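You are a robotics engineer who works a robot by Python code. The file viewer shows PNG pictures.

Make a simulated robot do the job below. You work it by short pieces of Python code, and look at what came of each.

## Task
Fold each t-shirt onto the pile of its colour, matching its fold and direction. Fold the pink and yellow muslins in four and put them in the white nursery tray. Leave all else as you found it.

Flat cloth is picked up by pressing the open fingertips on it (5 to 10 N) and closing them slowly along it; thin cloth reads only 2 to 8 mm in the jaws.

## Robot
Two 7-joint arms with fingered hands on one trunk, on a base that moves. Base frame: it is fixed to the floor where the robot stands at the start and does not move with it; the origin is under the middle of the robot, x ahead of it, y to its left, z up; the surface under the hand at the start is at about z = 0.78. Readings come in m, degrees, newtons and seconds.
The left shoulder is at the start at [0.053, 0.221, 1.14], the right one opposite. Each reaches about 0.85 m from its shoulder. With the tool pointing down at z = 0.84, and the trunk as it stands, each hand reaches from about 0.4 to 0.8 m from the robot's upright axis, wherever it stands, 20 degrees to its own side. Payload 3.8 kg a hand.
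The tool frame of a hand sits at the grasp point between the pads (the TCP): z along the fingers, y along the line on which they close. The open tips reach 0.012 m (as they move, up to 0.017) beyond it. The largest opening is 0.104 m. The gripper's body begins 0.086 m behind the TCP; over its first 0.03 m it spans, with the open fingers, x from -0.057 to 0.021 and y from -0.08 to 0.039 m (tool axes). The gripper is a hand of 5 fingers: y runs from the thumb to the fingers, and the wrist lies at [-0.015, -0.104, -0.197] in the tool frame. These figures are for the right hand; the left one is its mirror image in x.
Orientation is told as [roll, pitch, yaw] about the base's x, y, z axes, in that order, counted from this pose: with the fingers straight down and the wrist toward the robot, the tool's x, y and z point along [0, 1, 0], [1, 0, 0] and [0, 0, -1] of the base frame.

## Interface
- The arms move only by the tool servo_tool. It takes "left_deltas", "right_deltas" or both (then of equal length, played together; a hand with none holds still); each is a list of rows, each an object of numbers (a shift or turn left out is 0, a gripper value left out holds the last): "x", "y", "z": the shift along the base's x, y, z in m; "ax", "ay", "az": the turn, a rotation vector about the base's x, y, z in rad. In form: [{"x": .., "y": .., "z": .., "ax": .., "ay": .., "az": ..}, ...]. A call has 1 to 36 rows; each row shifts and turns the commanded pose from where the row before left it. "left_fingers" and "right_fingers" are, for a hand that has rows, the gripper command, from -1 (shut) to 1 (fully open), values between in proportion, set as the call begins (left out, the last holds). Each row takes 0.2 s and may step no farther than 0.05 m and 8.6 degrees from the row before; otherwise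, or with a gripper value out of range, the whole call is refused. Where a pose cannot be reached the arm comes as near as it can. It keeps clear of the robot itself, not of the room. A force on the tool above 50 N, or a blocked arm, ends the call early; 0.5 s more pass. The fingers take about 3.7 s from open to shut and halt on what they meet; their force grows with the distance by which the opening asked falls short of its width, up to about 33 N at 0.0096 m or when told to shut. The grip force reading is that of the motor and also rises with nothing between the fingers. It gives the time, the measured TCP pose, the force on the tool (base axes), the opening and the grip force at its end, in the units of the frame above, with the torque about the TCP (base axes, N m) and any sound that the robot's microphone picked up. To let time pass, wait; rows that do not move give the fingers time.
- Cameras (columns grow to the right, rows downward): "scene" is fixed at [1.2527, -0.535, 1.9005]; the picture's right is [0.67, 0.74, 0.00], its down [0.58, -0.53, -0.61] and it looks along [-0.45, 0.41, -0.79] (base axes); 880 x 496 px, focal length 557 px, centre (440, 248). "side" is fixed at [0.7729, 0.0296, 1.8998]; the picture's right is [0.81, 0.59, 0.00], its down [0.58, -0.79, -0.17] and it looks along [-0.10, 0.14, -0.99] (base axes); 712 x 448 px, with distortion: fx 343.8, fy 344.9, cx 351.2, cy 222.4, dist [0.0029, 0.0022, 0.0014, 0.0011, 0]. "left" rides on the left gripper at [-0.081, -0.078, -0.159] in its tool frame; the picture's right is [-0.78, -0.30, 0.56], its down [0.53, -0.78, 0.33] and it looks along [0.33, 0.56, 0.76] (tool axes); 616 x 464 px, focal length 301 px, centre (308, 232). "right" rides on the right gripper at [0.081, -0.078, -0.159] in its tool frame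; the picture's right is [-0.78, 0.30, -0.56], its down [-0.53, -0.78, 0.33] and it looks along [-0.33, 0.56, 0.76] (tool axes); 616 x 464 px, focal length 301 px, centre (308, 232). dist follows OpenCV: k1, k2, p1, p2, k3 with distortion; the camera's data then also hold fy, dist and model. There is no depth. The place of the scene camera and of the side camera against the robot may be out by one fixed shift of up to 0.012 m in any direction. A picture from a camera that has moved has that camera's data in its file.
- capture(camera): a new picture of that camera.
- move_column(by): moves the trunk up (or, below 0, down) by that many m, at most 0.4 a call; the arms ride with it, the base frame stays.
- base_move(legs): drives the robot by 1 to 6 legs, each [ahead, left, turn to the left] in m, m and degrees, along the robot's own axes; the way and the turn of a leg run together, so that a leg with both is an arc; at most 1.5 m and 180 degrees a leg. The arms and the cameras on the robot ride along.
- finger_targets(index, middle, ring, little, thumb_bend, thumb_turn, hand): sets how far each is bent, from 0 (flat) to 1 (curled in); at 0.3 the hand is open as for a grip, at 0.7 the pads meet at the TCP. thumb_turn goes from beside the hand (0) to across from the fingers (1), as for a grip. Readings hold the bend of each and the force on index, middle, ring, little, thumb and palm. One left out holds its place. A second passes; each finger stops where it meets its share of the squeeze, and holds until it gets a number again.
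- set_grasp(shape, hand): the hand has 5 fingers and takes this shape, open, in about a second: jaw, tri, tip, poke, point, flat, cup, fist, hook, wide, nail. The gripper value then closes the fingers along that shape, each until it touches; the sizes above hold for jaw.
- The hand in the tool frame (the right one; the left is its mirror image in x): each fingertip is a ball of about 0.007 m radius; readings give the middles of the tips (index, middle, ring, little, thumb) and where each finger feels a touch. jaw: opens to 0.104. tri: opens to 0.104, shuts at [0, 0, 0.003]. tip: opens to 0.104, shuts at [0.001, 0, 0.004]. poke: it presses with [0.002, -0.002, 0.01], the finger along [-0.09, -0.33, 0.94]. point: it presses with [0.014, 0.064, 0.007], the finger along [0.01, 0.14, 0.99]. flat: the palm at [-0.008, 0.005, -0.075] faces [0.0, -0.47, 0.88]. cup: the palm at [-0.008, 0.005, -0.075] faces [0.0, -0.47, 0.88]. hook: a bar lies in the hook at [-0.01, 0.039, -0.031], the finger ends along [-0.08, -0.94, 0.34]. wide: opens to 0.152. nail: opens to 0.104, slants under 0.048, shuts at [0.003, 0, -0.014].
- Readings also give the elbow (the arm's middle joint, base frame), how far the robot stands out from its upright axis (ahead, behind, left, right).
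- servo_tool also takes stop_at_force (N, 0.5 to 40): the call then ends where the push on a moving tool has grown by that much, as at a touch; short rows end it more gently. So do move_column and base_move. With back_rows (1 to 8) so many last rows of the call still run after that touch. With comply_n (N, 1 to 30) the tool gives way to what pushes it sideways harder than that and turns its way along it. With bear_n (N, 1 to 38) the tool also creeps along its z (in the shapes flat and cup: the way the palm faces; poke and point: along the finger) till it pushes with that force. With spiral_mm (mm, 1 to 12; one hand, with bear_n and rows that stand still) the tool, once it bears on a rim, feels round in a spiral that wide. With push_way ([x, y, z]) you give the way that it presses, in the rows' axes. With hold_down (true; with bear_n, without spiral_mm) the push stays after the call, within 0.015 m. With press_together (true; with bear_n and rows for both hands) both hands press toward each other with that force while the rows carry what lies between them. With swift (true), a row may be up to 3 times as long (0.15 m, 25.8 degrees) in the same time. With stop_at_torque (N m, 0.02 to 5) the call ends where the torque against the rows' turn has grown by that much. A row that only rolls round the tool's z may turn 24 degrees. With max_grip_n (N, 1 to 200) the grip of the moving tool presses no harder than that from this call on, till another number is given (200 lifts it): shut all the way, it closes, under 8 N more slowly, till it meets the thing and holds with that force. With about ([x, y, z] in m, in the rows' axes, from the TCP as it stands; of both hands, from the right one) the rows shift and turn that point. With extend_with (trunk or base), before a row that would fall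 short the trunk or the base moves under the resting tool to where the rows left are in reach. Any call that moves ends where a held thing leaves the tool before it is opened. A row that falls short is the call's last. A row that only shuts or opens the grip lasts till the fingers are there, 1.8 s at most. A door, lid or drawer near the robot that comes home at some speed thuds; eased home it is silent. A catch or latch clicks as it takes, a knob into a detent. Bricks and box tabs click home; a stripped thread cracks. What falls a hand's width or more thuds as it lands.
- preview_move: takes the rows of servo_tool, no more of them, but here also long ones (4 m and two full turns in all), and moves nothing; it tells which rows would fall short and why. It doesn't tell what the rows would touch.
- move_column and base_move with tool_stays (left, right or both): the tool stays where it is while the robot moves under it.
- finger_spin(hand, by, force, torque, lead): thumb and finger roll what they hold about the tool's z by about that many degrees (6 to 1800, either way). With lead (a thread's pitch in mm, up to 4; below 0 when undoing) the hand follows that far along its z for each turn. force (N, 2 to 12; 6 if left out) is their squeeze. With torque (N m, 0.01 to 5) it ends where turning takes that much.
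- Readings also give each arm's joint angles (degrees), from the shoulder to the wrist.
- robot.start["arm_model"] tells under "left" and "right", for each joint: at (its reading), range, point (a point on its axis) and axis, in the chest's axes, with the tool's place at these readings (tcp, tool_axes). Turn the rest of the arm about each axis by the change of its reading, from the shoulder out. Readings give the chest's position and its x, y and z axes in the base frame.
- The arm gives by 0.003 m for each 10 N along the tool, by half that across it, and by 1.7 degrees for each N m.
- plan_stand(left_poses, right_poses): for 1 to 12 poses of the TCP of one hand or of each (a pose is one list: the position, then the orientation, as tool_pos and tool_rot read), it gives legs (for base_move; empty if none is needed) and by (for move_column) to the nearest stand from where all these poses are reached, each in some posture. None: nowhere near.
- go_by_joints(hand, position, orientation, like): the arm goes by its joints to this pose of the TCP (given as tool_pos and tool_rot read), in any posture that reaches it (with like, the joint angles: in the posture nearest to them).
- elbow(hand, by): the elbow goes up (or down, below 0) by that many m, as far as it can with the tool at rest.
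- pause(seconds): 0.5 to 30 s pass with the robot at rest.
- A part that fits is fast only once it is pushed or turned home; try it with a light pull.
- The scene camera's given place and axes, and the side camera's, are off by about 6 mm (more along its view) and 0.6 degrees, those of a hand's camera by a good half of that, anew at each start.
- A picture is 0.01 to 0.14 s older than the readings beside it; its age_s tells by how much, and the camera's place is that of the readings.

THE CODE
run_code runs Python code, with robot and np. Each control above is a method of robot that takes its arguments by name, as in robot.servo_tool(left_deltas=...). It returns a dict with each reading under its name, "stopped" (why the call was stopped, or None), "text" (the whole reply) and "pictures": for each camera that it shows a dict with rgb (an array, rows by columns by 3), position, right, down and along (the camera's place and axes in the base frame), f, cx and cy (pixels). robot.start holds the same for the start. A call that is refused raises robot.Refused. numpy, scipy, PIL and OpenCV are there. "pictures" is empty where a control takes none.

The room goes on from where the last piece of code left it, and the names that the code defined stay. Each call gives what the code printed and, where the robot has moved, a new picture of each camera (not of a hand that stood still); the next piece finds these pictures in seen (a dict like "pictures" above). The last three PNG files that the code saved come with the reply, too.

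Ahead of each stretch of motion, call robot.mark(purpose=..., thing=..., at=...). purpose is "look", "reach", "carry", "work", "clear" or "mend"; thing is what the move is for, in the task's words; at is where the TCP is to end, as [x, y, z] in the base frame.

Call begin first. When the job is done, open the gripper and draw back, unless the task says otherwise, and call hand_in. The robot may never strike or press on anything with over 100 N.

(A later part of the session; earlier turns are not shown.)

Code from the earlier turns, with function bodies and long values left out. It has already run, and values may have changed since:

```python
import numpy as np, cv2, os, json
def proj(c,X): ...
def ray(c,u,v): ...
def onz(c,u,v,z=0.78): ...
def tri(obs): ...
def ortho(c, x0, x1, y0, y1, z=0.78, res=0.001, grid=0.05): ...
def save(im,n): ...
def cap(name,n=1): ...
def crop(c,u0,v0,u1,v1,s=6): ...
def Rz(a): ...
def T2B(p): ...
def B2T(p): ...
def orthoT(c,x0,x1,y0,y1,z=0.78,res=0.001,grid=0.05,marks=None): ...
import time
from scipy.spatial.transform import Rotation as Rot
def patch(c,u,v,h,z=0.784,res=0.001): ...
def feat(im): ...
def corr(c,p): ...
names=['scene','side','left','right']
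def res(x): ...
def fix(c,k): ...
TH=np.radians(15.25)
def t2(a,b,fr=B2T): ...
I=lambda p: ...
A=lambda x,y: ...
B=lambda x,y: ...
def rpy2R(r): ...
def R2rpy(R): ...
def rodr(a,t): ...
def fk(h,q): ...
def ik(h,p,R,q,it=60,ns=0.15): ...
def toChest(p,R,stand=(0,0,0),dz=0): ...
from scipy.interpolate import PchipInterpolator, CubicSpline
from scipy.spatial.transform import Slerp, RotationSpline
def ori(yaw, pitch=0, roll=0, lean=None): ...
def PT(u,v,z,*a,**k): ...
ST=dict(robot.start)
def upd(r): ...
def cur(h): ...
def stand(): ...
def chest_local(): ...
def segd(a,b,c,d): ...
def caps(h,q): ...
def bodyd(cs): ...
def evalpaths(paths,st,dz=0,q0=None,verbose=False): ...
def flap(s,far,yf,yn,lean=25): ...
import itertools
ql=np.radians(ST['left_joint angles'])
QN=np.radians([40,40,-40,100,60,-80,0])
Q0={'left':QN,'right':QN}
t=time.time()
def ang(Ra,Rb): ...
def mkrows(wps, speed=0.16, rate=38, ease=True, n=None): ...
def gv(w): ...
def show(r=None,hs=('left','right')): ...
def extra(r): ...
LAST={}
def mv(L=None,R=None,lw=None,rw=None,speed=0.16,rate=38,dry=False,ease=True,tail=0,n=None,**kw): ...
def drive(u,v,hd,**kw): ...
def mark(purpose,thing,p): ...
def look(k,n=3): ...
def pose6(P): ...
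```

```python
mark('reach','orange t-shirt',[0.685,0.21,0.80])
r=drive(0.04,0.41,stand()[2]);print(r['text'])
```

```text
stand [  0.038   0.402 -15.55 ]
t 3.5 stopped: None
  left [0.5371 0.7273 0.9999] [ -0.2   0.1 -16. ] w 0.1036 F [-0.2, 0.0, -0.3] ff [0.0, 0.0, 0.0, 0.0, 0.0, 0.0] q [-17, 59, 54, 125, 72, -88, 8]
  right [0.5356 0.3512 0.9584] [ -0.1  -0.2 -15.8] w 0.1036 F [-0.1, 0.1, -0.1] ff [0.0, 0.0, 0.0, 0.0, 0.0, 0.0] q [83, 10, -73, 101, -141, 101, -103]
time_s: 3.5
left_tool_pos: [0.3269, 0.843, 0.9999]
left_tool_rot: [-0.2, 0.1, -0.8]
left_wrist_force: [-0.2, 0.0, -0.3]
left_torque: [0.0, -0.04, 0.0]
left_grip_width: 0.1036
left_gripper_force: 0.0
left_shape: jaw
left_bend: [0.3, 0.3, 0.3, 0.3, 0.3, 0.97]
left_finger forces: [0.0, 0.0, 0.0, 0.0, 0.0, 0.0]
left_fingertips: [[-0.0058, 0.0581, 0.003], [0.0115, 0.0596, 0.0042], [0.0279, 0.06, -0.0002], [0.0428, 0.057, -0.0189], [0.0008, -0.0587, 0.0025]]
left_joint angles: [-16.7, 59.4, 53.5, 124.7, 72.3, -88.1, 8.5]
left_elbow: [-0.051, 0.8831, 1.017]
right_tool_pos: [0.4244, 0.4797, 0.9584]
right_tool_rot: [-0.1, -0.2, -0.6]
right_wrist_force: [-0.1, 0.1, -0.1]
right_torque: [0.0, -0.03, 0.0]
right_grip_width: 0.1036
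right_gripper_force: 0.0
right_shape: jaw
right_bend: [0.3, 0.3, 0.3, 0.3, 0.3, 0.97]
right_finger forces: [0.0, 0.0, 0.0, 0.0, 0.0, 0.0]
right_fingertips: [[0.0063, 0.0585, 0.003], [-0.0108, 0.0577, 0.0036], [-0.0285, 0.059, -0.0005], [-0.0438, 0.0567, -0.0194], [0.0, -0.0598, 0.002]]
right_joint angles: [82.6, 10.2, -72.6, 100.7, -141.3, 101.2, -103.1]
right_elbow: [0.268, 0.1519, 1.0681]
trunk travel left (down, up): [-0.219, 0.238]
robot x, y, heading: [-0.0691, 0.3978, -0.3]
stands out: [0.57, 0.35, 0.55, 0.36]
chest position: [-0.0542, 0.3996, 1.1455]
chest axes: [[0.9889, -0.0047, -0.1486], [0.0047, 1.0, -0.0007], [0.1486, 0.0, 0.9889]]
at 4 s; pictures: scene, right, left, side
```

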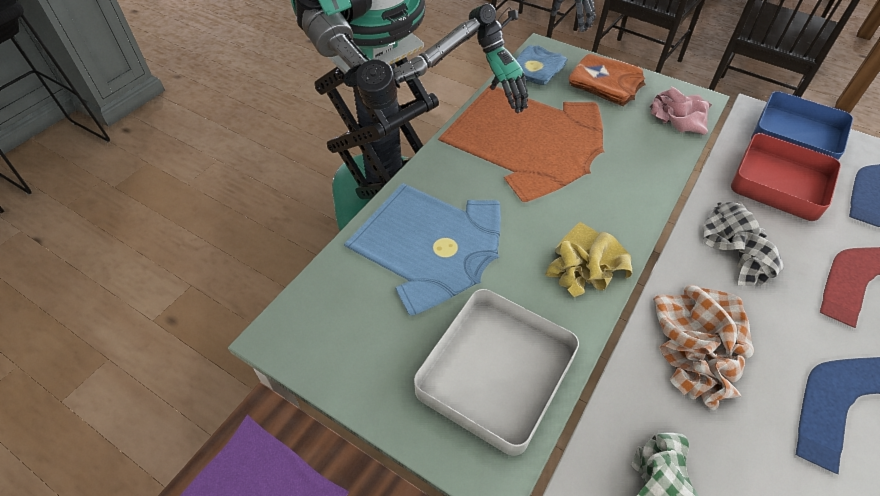

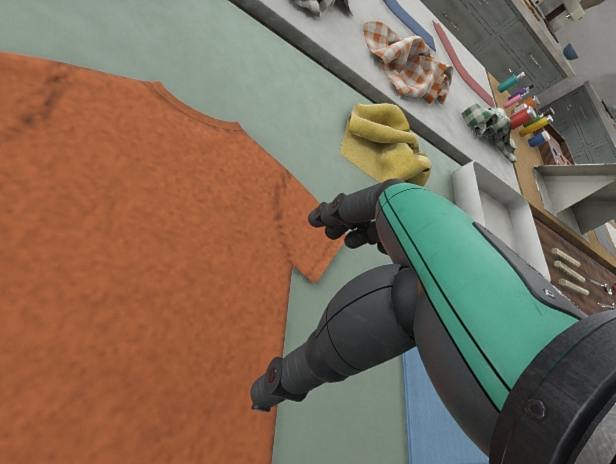

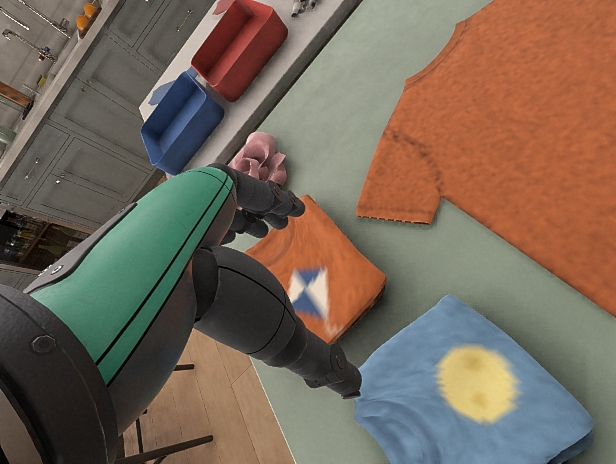

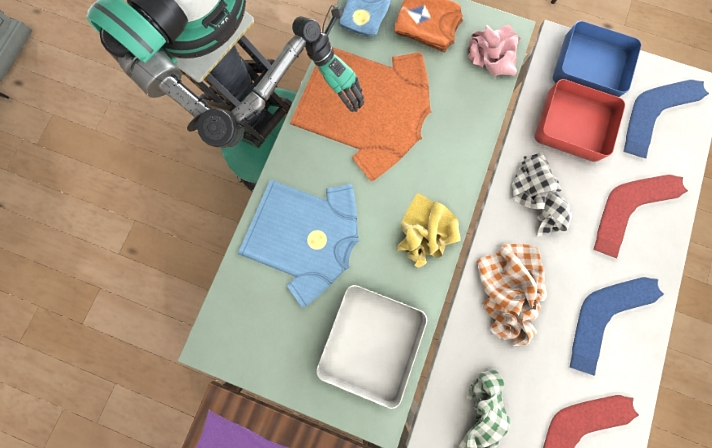

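```python
C1={k:look(k,4) for k in names}
save(np.hstack([orthoT(C1['left'],0.3,0.95,0.35,1.0,z=0.784),orthoT(C1['right'],0.3,0.95,0.0,0.65,z=0.784)]),'a.png')
save(np.hstack([orthoT(C1['left'],0.33,0.85,0.6,1.0,z=0.812,res=0.0006),orthoT(C1['scene'],0.33,0.85,0.6,1.0,z=0.812,res=0.0006)]),'b.png')
save(crop(C1['left'],200,120,616,464,3),'c.png')
```

```text
at 4 s; pictures: a.png, b.png, c.png
```

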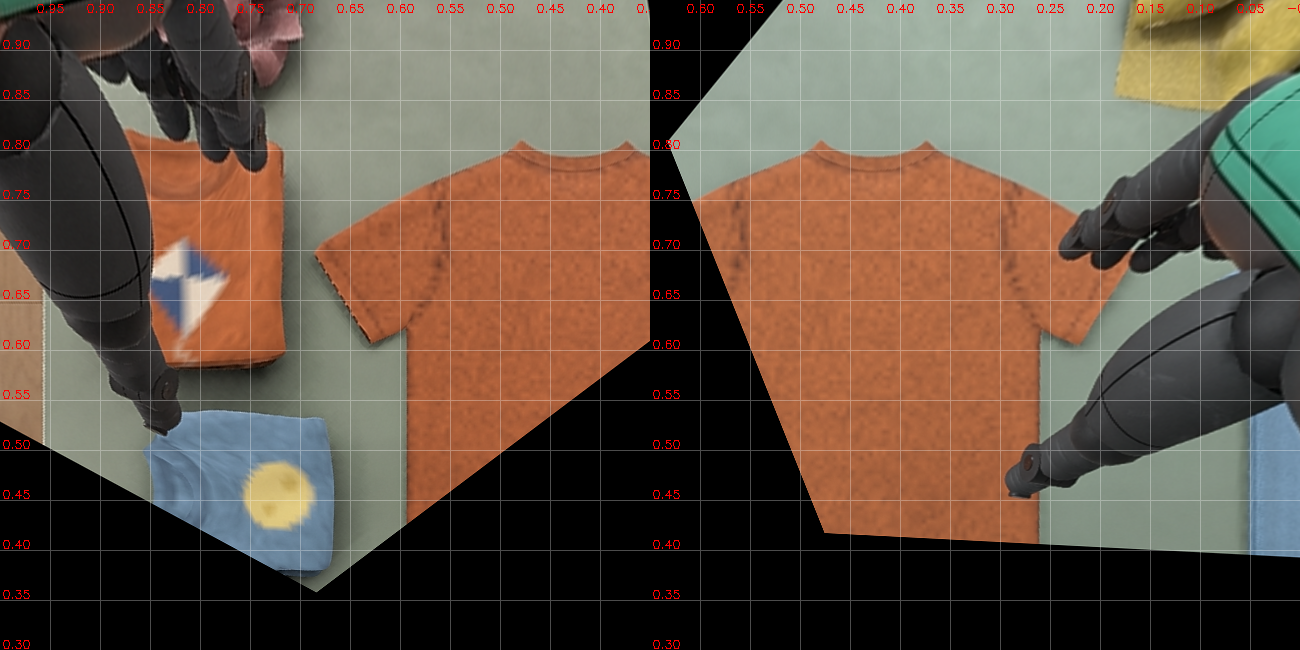

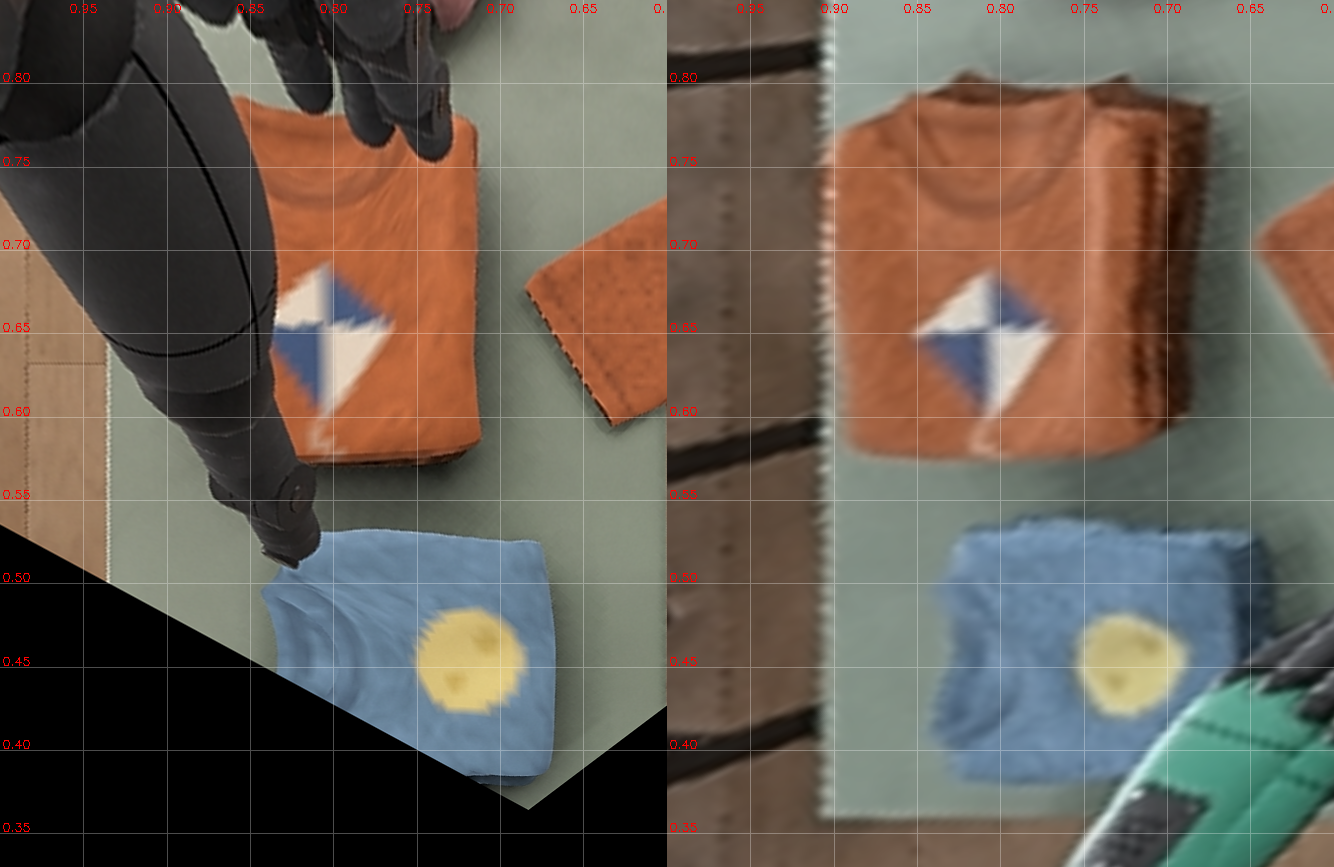

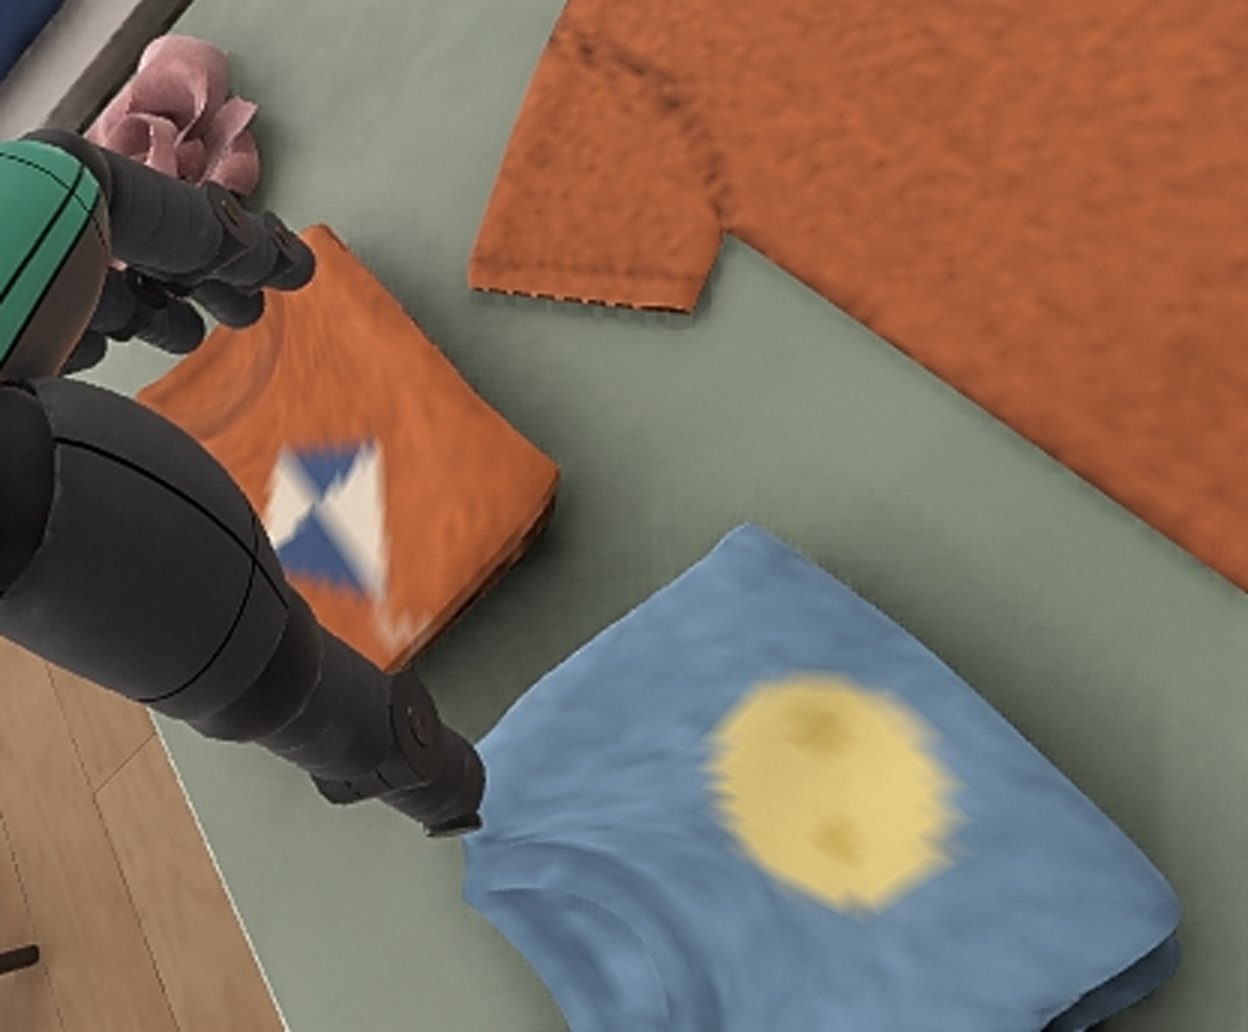

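```python
def solve(h,P,q0=QN,st=None,dz=0):
    st=stand() if st is None else st;cp,cR=chest_local();Rs=Rz(np.radians(st[2]))
    q,e,m,_=ik(h,cR.T@(Rs.T@(P[0]-[st[0],st[1],0])-cp-[0,0,dz]),cR.T@Rs.T@P[1],q0,80);return np.degrees(q),e,m
Pn=PT(0.377,0.2865,0.87,82)
q,e,m=solve('right',Pn);print(q.round(),e,m)
mark('reach','orange t-shirt',[0.377,0.2865,0.80])
r=upd(robot.go_by_joints(hand='right',like=[float(x) for x in q],**pose6(Pn)));extra(r);show(r)
```

```text
[ 58.  45. -60. 122.  85. -71. -32.] 1.4755570307551716e-16 21.94637585775056
t 8.7 stopped: None
  left [0.537  0.7268 1.    ] [ -0.1   0.1 -16. ] w 0.1036 F [-0.2, 0.0, -0.1] ff [0.0, 0.1, 0.0, 0.0, 0.1, 0.0] q [-17, 59, 53, 125, 72, -88, 8]
  right [0.3765 0.2859 0.8696] [ 0.1  0.1 82.1] w 0.1039 F [0.0, -0.1, 0.0] ff [0.0, 0.0, 0.0, 0.1, 0.0, 0.0] q [57, 44, -59, 122, 84, -72, -32]
at 9 s; pictures: scene, right, side
```

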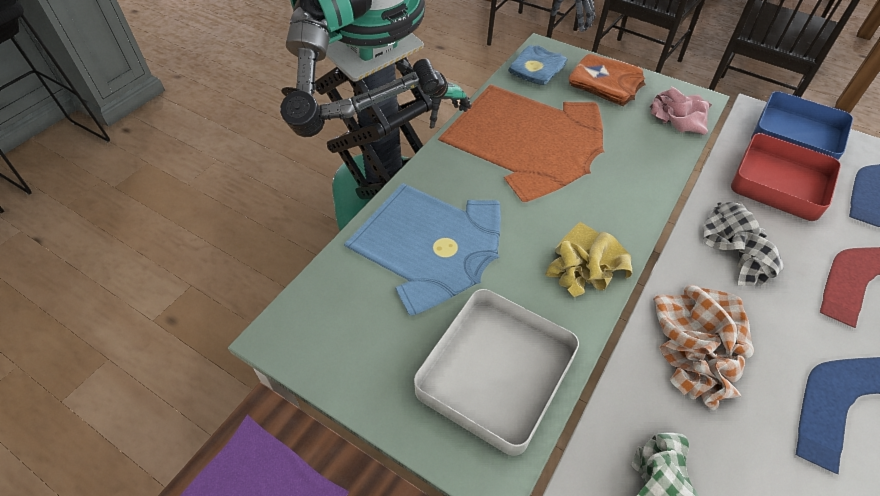

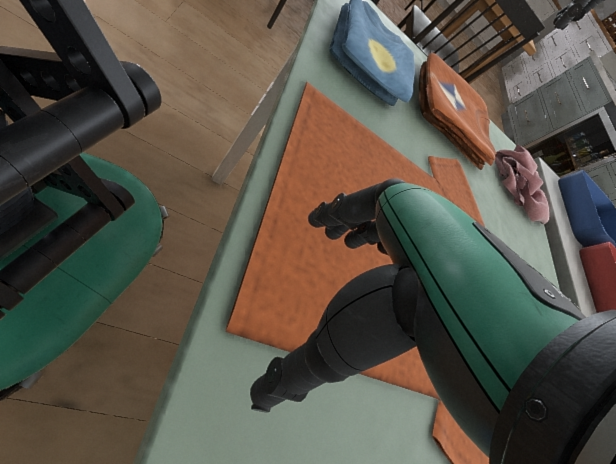

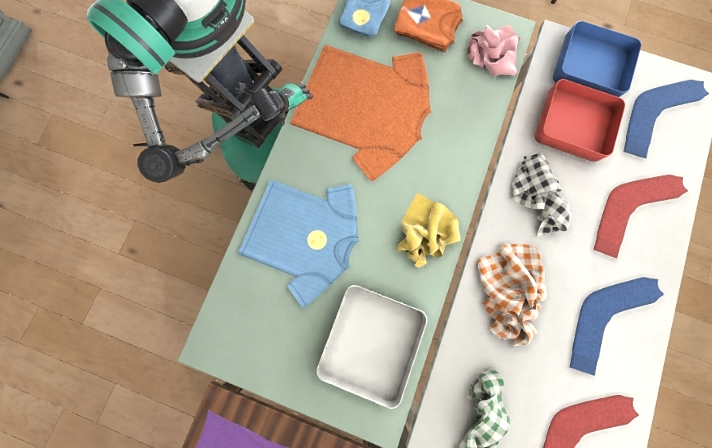

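```python
c=look('right');print('hem corner by hand cam',B2T(onz(c,226,331,0.783)).round(4),B2T(onz(c,308,83,0.783)).round(4))
Lw=[PT(0.66,0.40,0.93,-48),PT(0.682,0.206,0.85,-72),PT(0.682,0.206,0.812,-72)]
Rw=[PT(0.377,0.2865,0.86,82),PT(0.377,0.2865,0.83,82),PT(0.377,0.2865,0.812,82)]
def arc(u,v0,v1,h,y0,y1,lean,z0=0.80,z1=0.806,n=6,u1=None):
    out=[];s=np.sign(v1-v0);u1=u if u1 is None else u1
    for a in np.linspace(0,np.pi,n+1)[1:]:
        f=(1-np.cos(a))/2;g=a/np.pi
        out.append(PT(u+(u1-u)*f,v0+(v1-v0)*f,z0+(z1-z0)*g+h*np.sin(a),y0+(y1-y0)*g,lean=(0,s,lean*g)))
    return out
mv(Lw+arc(0.677,0.221,0.45,0.09,-72,-80,22),Rw+arc(0.377,0.3025,0.372,0.035,82,88,20),dry=True,speed=0.25,rate=42)
mv(Lw,Rw,dry=True,speed=0.22)
def prev(L=None,R=None):
    a={}
    for h,w in(('left',L),('right',R)):
        if w is None: continue
        w=[cur(h)]+list(w)
        a[h+'_deltas']=[dict(zip(['x','y','z','ax','ay','az'],[float(z) for z in np.r_[T2B(b[0]-a_[0]),T2B(Rot.from_matrix(b[1]@a_[1].T).as_rotvec())]])) for a_,b in zip(w[:-1],w[1:])]
    print(robot.preview_move(**a)['text'])
prev(Lw+arc(0.677,0.221,0.45,0.09,-72,-80,22),Rw+arc(0.377,0.3025,0.372,0.035,82,88,20))
```

```text
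hem corner by hand cam [0.3665 0.2614 0.783 ] [0.3698 0.596  0.783 ]
rows 25 {'mg': 1.0, 'er': 0.266, 'body': 0.091, 'arms': 0.167, 'elb': 1.0}
every row is in reach
left fingertips at the last pose, as now bent (base frame): [[0.553, 0.56, 0.825], [0.569, 0.566, 0.824], [0.584, 0.574, 0.827], [0.595, 0.589, 0.842], [0.511, 0.661, 0.783]]
right fingertips at the last pose, as now bent (base frame): [[0.248, 0.509, 0.784], [0.265, 0.514, 0.783], [0.281, 0.519, 0.787], [0.294, 0.527, 0.805], [0.279, 0.404, 0.824]]
rows 17 {'mg': 1.0, 'er': 0.268, 'body': 0.133, 'arms': 0.168, 'elb': 1.0}
every row is in reach
left fingertips at the last pose, as now bent (base frame): [[0.63, 0.326, 0.809], [0.645, 0.335, 0.808], [0.66, 0.343, 0.812], [0.671, 0.354, 0.831], [0.571, 0.427, 0.81]]
right fingertips at the last pose, as now bent (base frame): [[0.276, 0.433, 0.809], [0.292, 0.436, 0.808], [0.309, 0.438, 0.812], [0.324, 0.438, 0.831], [0.296, 0.318, 0.81]]
every row is in reach
left fingertips at the last pose, as now bent (base frame): [[0.553, 0.56, 0.825], [0.569, 0.566, 0.824], [0.584, 0.574, 0.827], [0.595, 0.589, 0.842], [0.511, 0.661, 0.783]]
right fingertips at the last pose, as now bent (base frame): [[0.248, 0.51, 0.784], [0.265, 0.514, 0.783], [0.281, 0.519, 0.787], [0.294, 0.527, 0.805], [0.279, 0.404, 0.825]]
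at 9 s; pictures: scene, side
```

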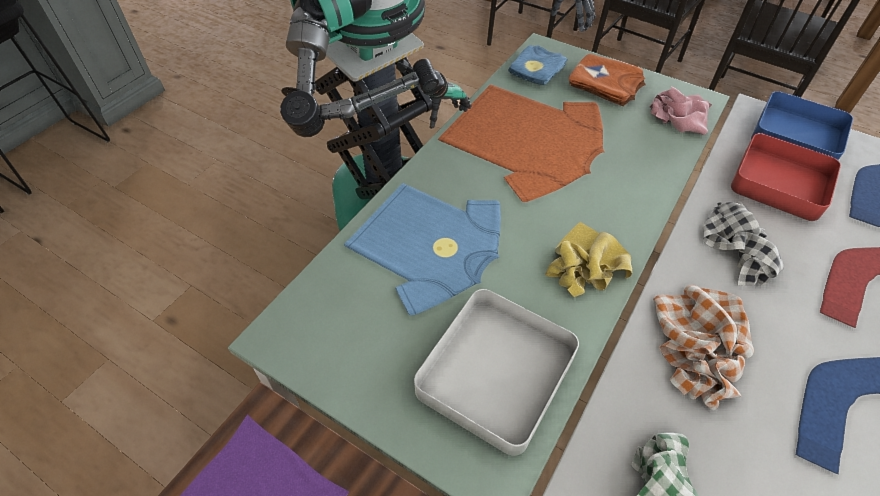

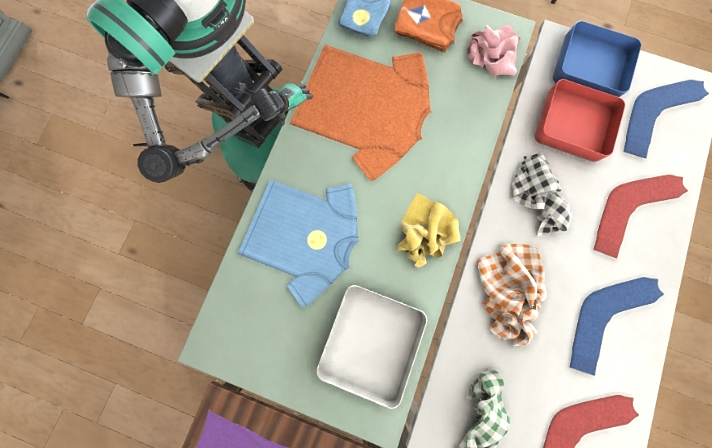

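```python
Rw=[PT(0.381,0.2875,0.86,82),PT(0.381,0.2875,0.83,82),PT(0.381,0.2875,0.812,82)]
mark('reach','orange t-shirt',Lw[-1])
r=mv(Lw,Rw,lw=0.034,rw=0.032,speed=0.21)
print(ST['left_fingertips'],ST['right_fingertips'])
def tips(h):
    p,R=cur(h);return np.array(ST[h+'_fingertips'])@R.T+p
def handview(h,z=0.784,s=2,n=2,half=0.11):
    c=look(h,n);T=tips(h);im=c['rgb'].copy();im=cv2.resize(im,None,fx=s,fy=s,interpolation=cv2.INTER_CUBIC)
    for t in T[[0,1,2,4]]:
        a=proj(c,T2B(t));b=proj(c,T2B([t[0],t[1],z]))
        cv2.circle(im,tuple(int(x) for x in (a+.5)*s),3,(0,255,255),-1);cv2.circle(im,tuple(int(x) for x in (b+.5)*s),3,(255,0,255),-1)
    return c,im
cl,a=handview('left');cr,b=handview('right')
save(np.hstack([a[200:800,300:1100],b[200:800,130:930]]),'a.png')
```

```text
> left joints allow a turn about the tool's z of: [10.0, -90.0]
  > right joints allow a turn about the tool's z of: [140.0, -170.0]
t 13.2 stopped: None
  left [0.682  0.2056 0.8118] [ -0.1   0.  -71.9] w 0.0339 F [-0.1, 0.0, -0.2] ff [0.0, 0.0, 0.0, 0.0, 0.0, 0.1] q [71, 0, -46, 38, 61, -60, -36]
  right [0.3817 0.2875 0.8116] [ 0.   0.1 82.1] w 0.033 F [-0.1, 0.2, -0.1] ff [0.0, 0.1, 0.0, 0.0, 0.0, 0.0] q [52, 43, -63, 117, 79, -67, -37]
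[[-0.0062, 0.0238, 0.0036], [0.0108, 0.024, 0.0036], [0.0266, 0.0254, 0.0003], [0.0413, 0.0266, -0.0119], [0.0004, -0.0251, 0.0028]] [[0.0061, 0.0228, 0.0042], [-0.0113, 0.023, 0.0033], [-0.0274, 0.0242, 0.0001], [-0.0415, 0.0261, -0.0119], [-0.0001, -0.0236, 0.0034]]
at 13 s; pictures: scene, right, left, side, a.png
```

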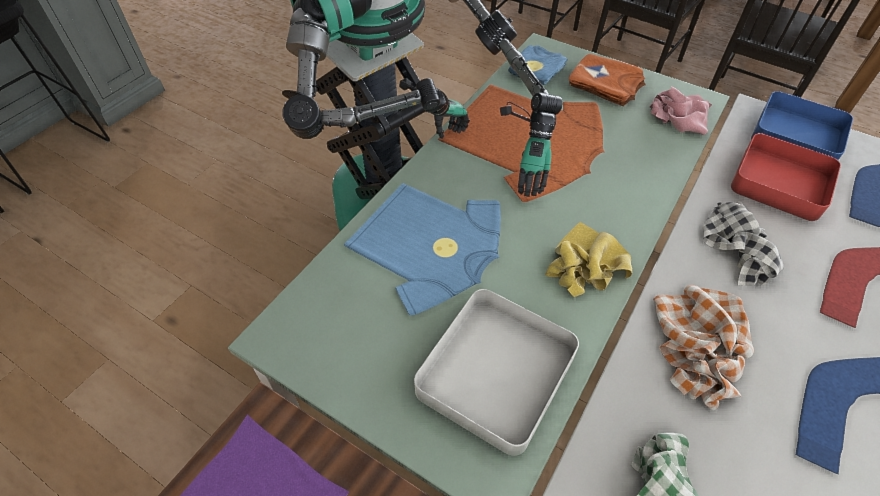

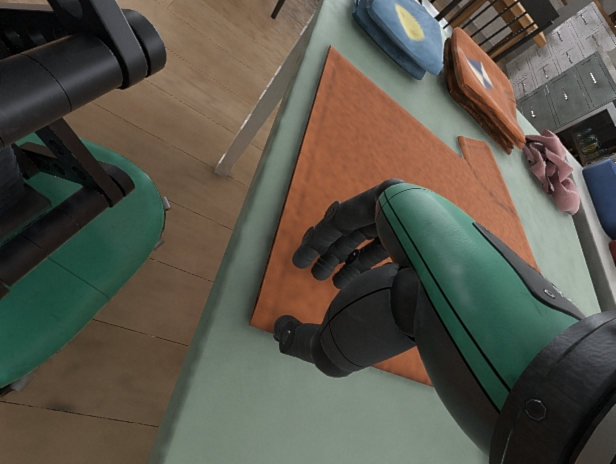

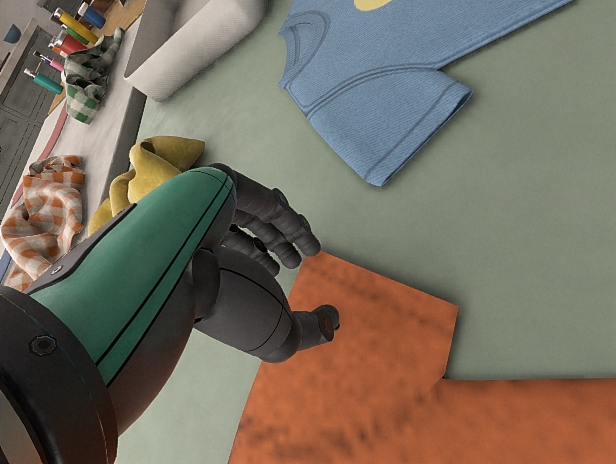

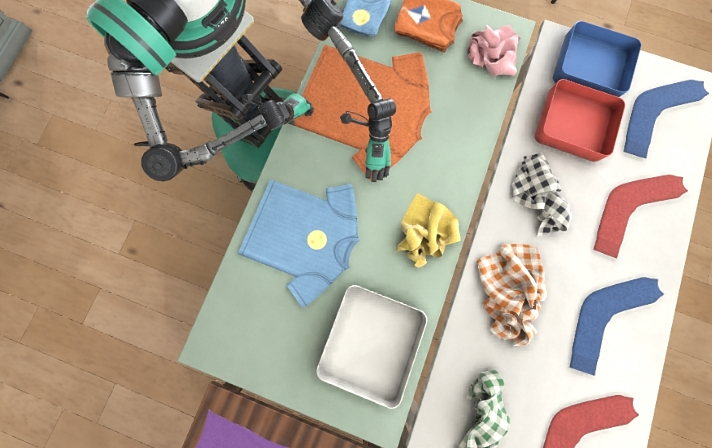

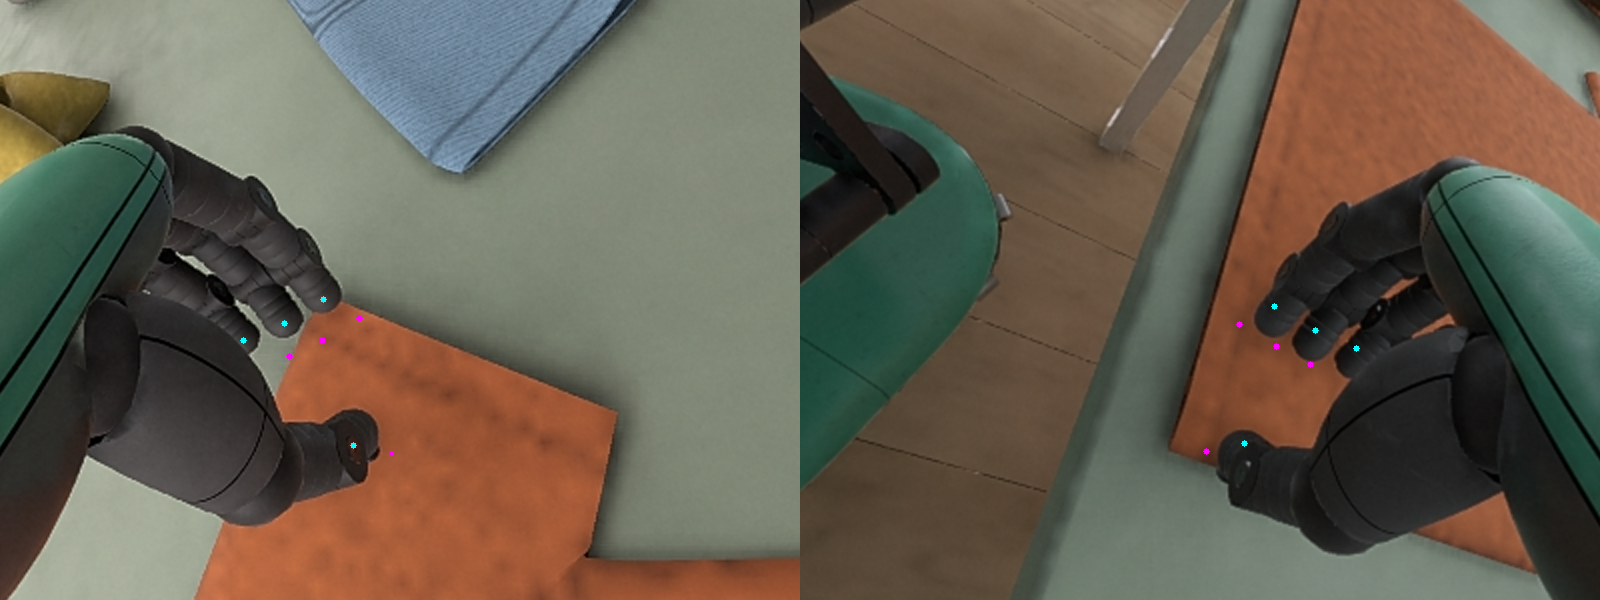

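```python
def row(d=(0,0,0),a=(0,0,0)): return dict(zip(['x','y','z','ax','ay','az'],[round(float(z),5) for z in np.r_[T2B(d),T2B(a)]]))
def servo(L=None,R=None,lw=None,rw=None,**kw):
    a={}
    if L is not None:a['left_deltas']=L
    if R is not None:a['right_deltas']=R
    if lw is not None:a['left_fingers']=gv(lw)
    if rw is not None:a['right_fingers']=gv(rw)
    r=upd(robot.servo_tool(**a,**kw));extra(r);show(r,[h for h,x in(('left',L),('right',R)) if x is not None]);return r
dn=[row((0,0,-0.008)),row((0,0,-0.004)),row(),row()]
r=servo(dn,dn,bear_n=6)
yl=cur('left')[1][:,1]*[1,1,0];yr=cur('right')[1][:,1]*[1,1,0]
r=servo([row(-yl*0.0026)]*6+[row()]*2,[row(yr*0.0025)]*6+[row()]*2,lw=0,rw=0,bear_n=6)
print(ST['left_gripper_force'],ST['right_gripper_force'])
cl,a=handview('left');cr,b=handview('right')
save(np.hstack([a[200:800,300:1100],b[200:800,130:930]]),'a.png')
```

```text
> left joints allow a turn about the tool's z of: [0.0, -90.0]
  > right joints allow a turn about the tool's z of: [120.0, -160.0]
t 14.5 stopped: None
  left [0.6815 0.2055 0.7928] [ -0.1  -0.2 -71.8] w 0.0342 F [-0.2, -0.6, 5.5] ff [0.0, 0.0, 0.1, 0.0, 0.1, 0.0] q [71, -1, -45, 34, 61, -58, -39]
  right [0.3815 0.2892 0.7972] [-0.2 -0.4 82. ] w 0.0316 F [1.3, -0.1, 8.1] ff [0.1, 0.0, 0.0, 0.0, 0.1, 0.0] q [50, 43, -64, 116, 78, -65, -38]
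  > left joints allow a turn about the tool's z of: [10.0, -100.0]
  > right joints allow a turn about the tool's z of: [120.0, -170.0]
t 16.6 stopped: None
  left [0.6775 0.22   0.7933] [  0.   -0.2 -71.8] w 0.0 F [1.0, 0.4, 7.4] ff [0.0, 0.0, 0.1, 0.0, 0.0, 0.1] q [68, 3, -45, 43, 60, -60, -36]
  right [0.3835 0.3037 0.7971] [-0.2 -0.1 82.1] w 0.0 F [0.3, -0.1, 5.1] ff [0.0, 0.1, 0.0, 0.0, 0.1, 0.0] q [51, 41, -64, 116, 76, -66, -36]
33.3 33.5
at 17 s; pictures: scene, right, left, side, a.png
```

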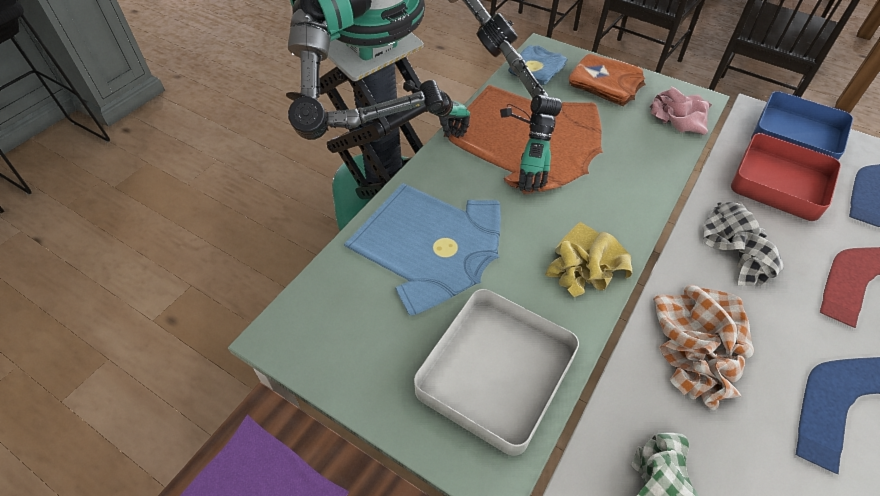

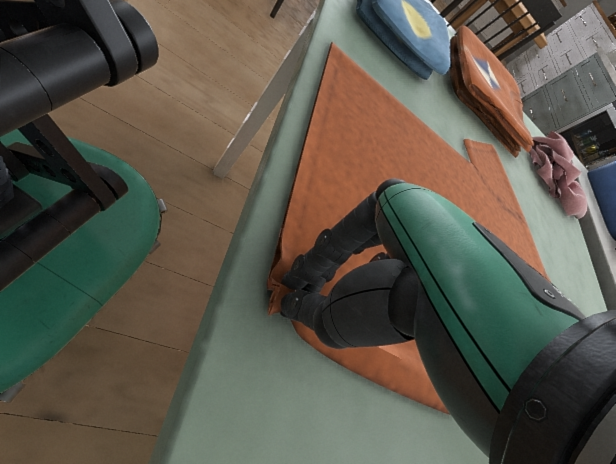

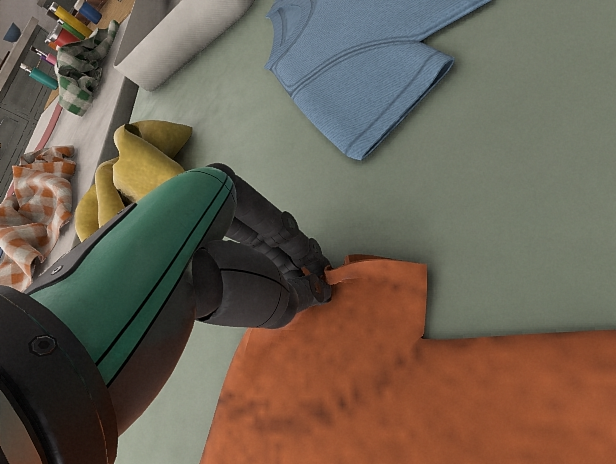

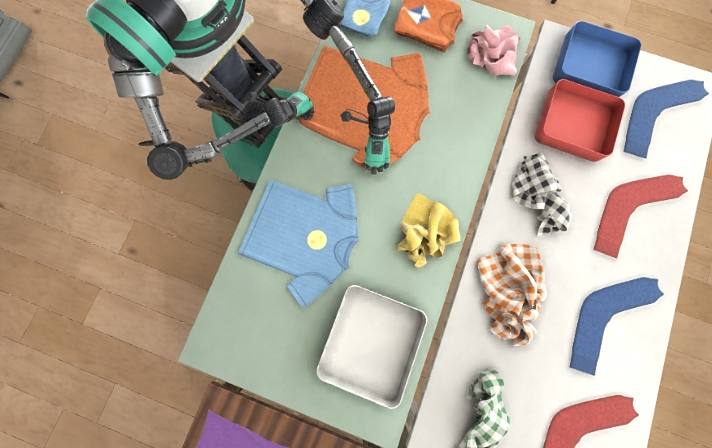

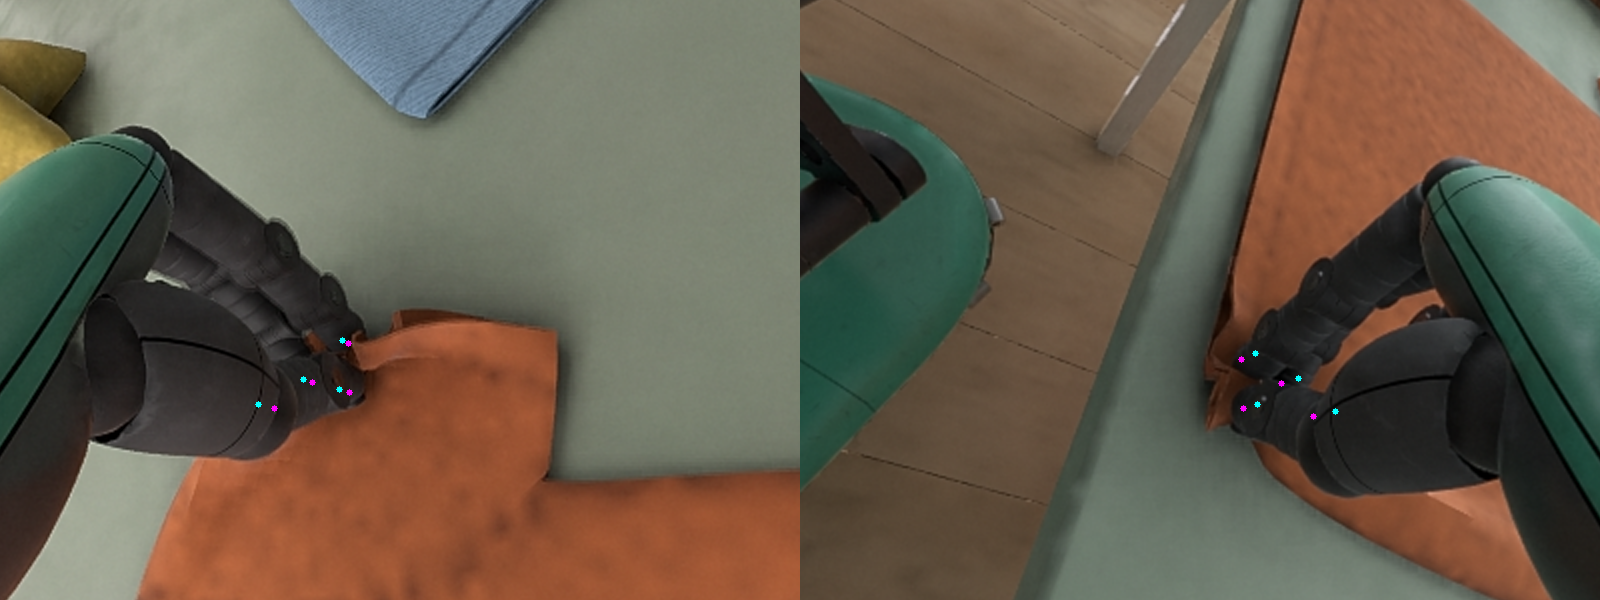

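```python
def maps(x0,x1,y0,y1,z=0.784,res=0.0008,n=3,name='a.png',marks=None,cams=('side','scene')):
    global CC
    CC={k:look(k,n) for k in cams}
    save(np.hstack([orthoT(CC[k],x0,x1,y0,y1,z=z,res=res,marks=marks) for k in cams]),name)
maps(0.3,0.88,0.1,0.75)
save(np.hstack([crop(cl,260,220,440,360,4),crop(cr,230,220,410,360,4)]),'b.png')
```

```text
at 17 s; pictures: a.png, b.png
```

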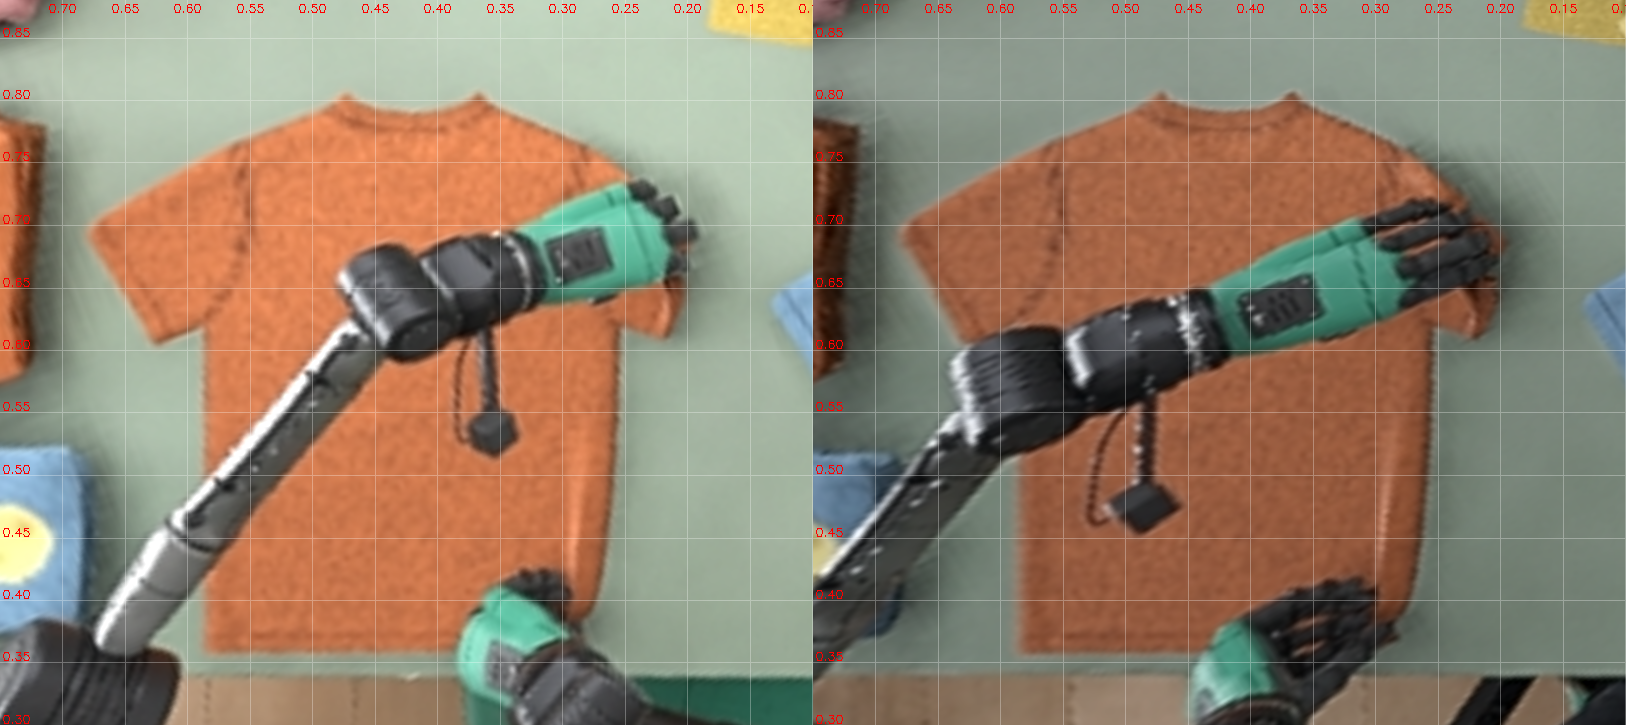

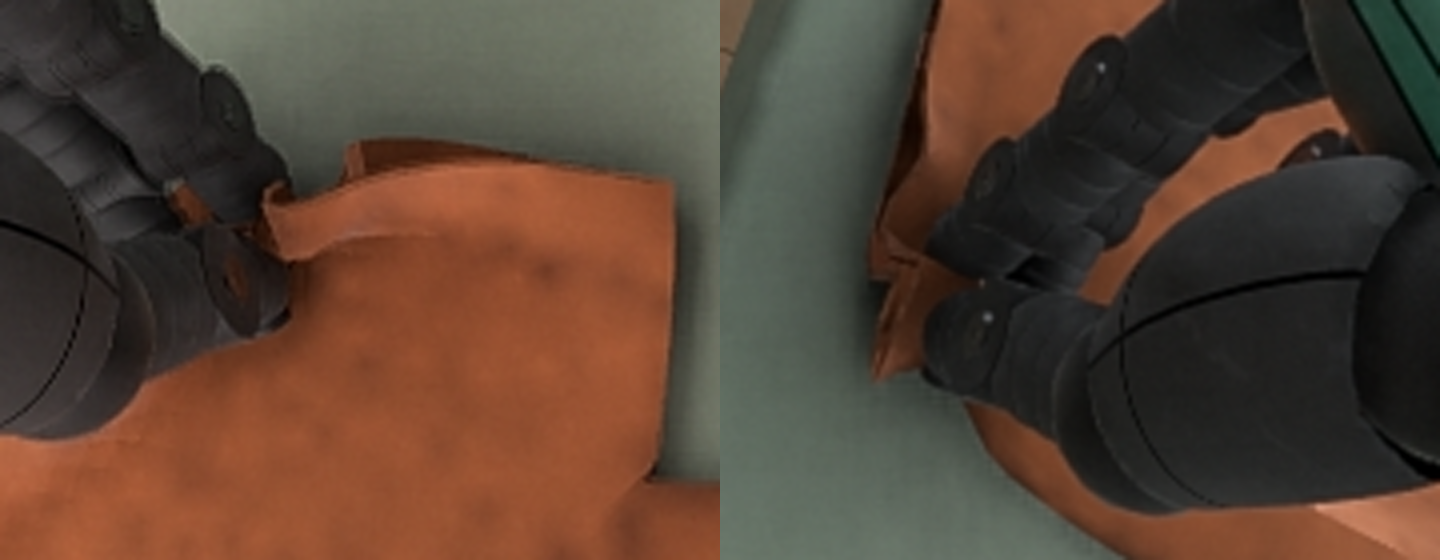

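```python
La=arc(0.6775,0.22,0.442,0.085,-72,-80,22,z0=0.7933,z1=0.806)
Ra=arc(0.3835,0.3037,0.368,0.034,82,88,20,z0=0.797,z1=0.808,u1=0.381)
mark('work','orange t-shirt',La[-1])
r=mv(La,Ra,speed=0.12)
maps(0.3,0.88,0.1,0.75)
```

```text
> left joints allow a turn about the tool's z of: [40.0, -210.0]
  > right joints allow a turn about the tool's z of: [90.0, -130.0]
t 20.3 stopped: None
  left [0.6768 0.4429 0.8031] [ -4.  -21.4 -79.6] w 0.0 F [-0.3, -0.2, 2.0] ff [0.0, 0.0, 0.1, 0.0, 0.1, 0.0] q [45, 32, -21, 63, 92, -72, -70]
  right [0.381  0.3669 0.8064] [-0.6 19.7 87.8] w 0.0 F [0.6, 0.1, 0.4] ff [0.0, 0.1, 0.1, 0.0, 0.0, 0.1] q [63, 19, -76, 109, 64, -84, -21]
at 20 s; pictures: scene, right, left, side, a.png
```

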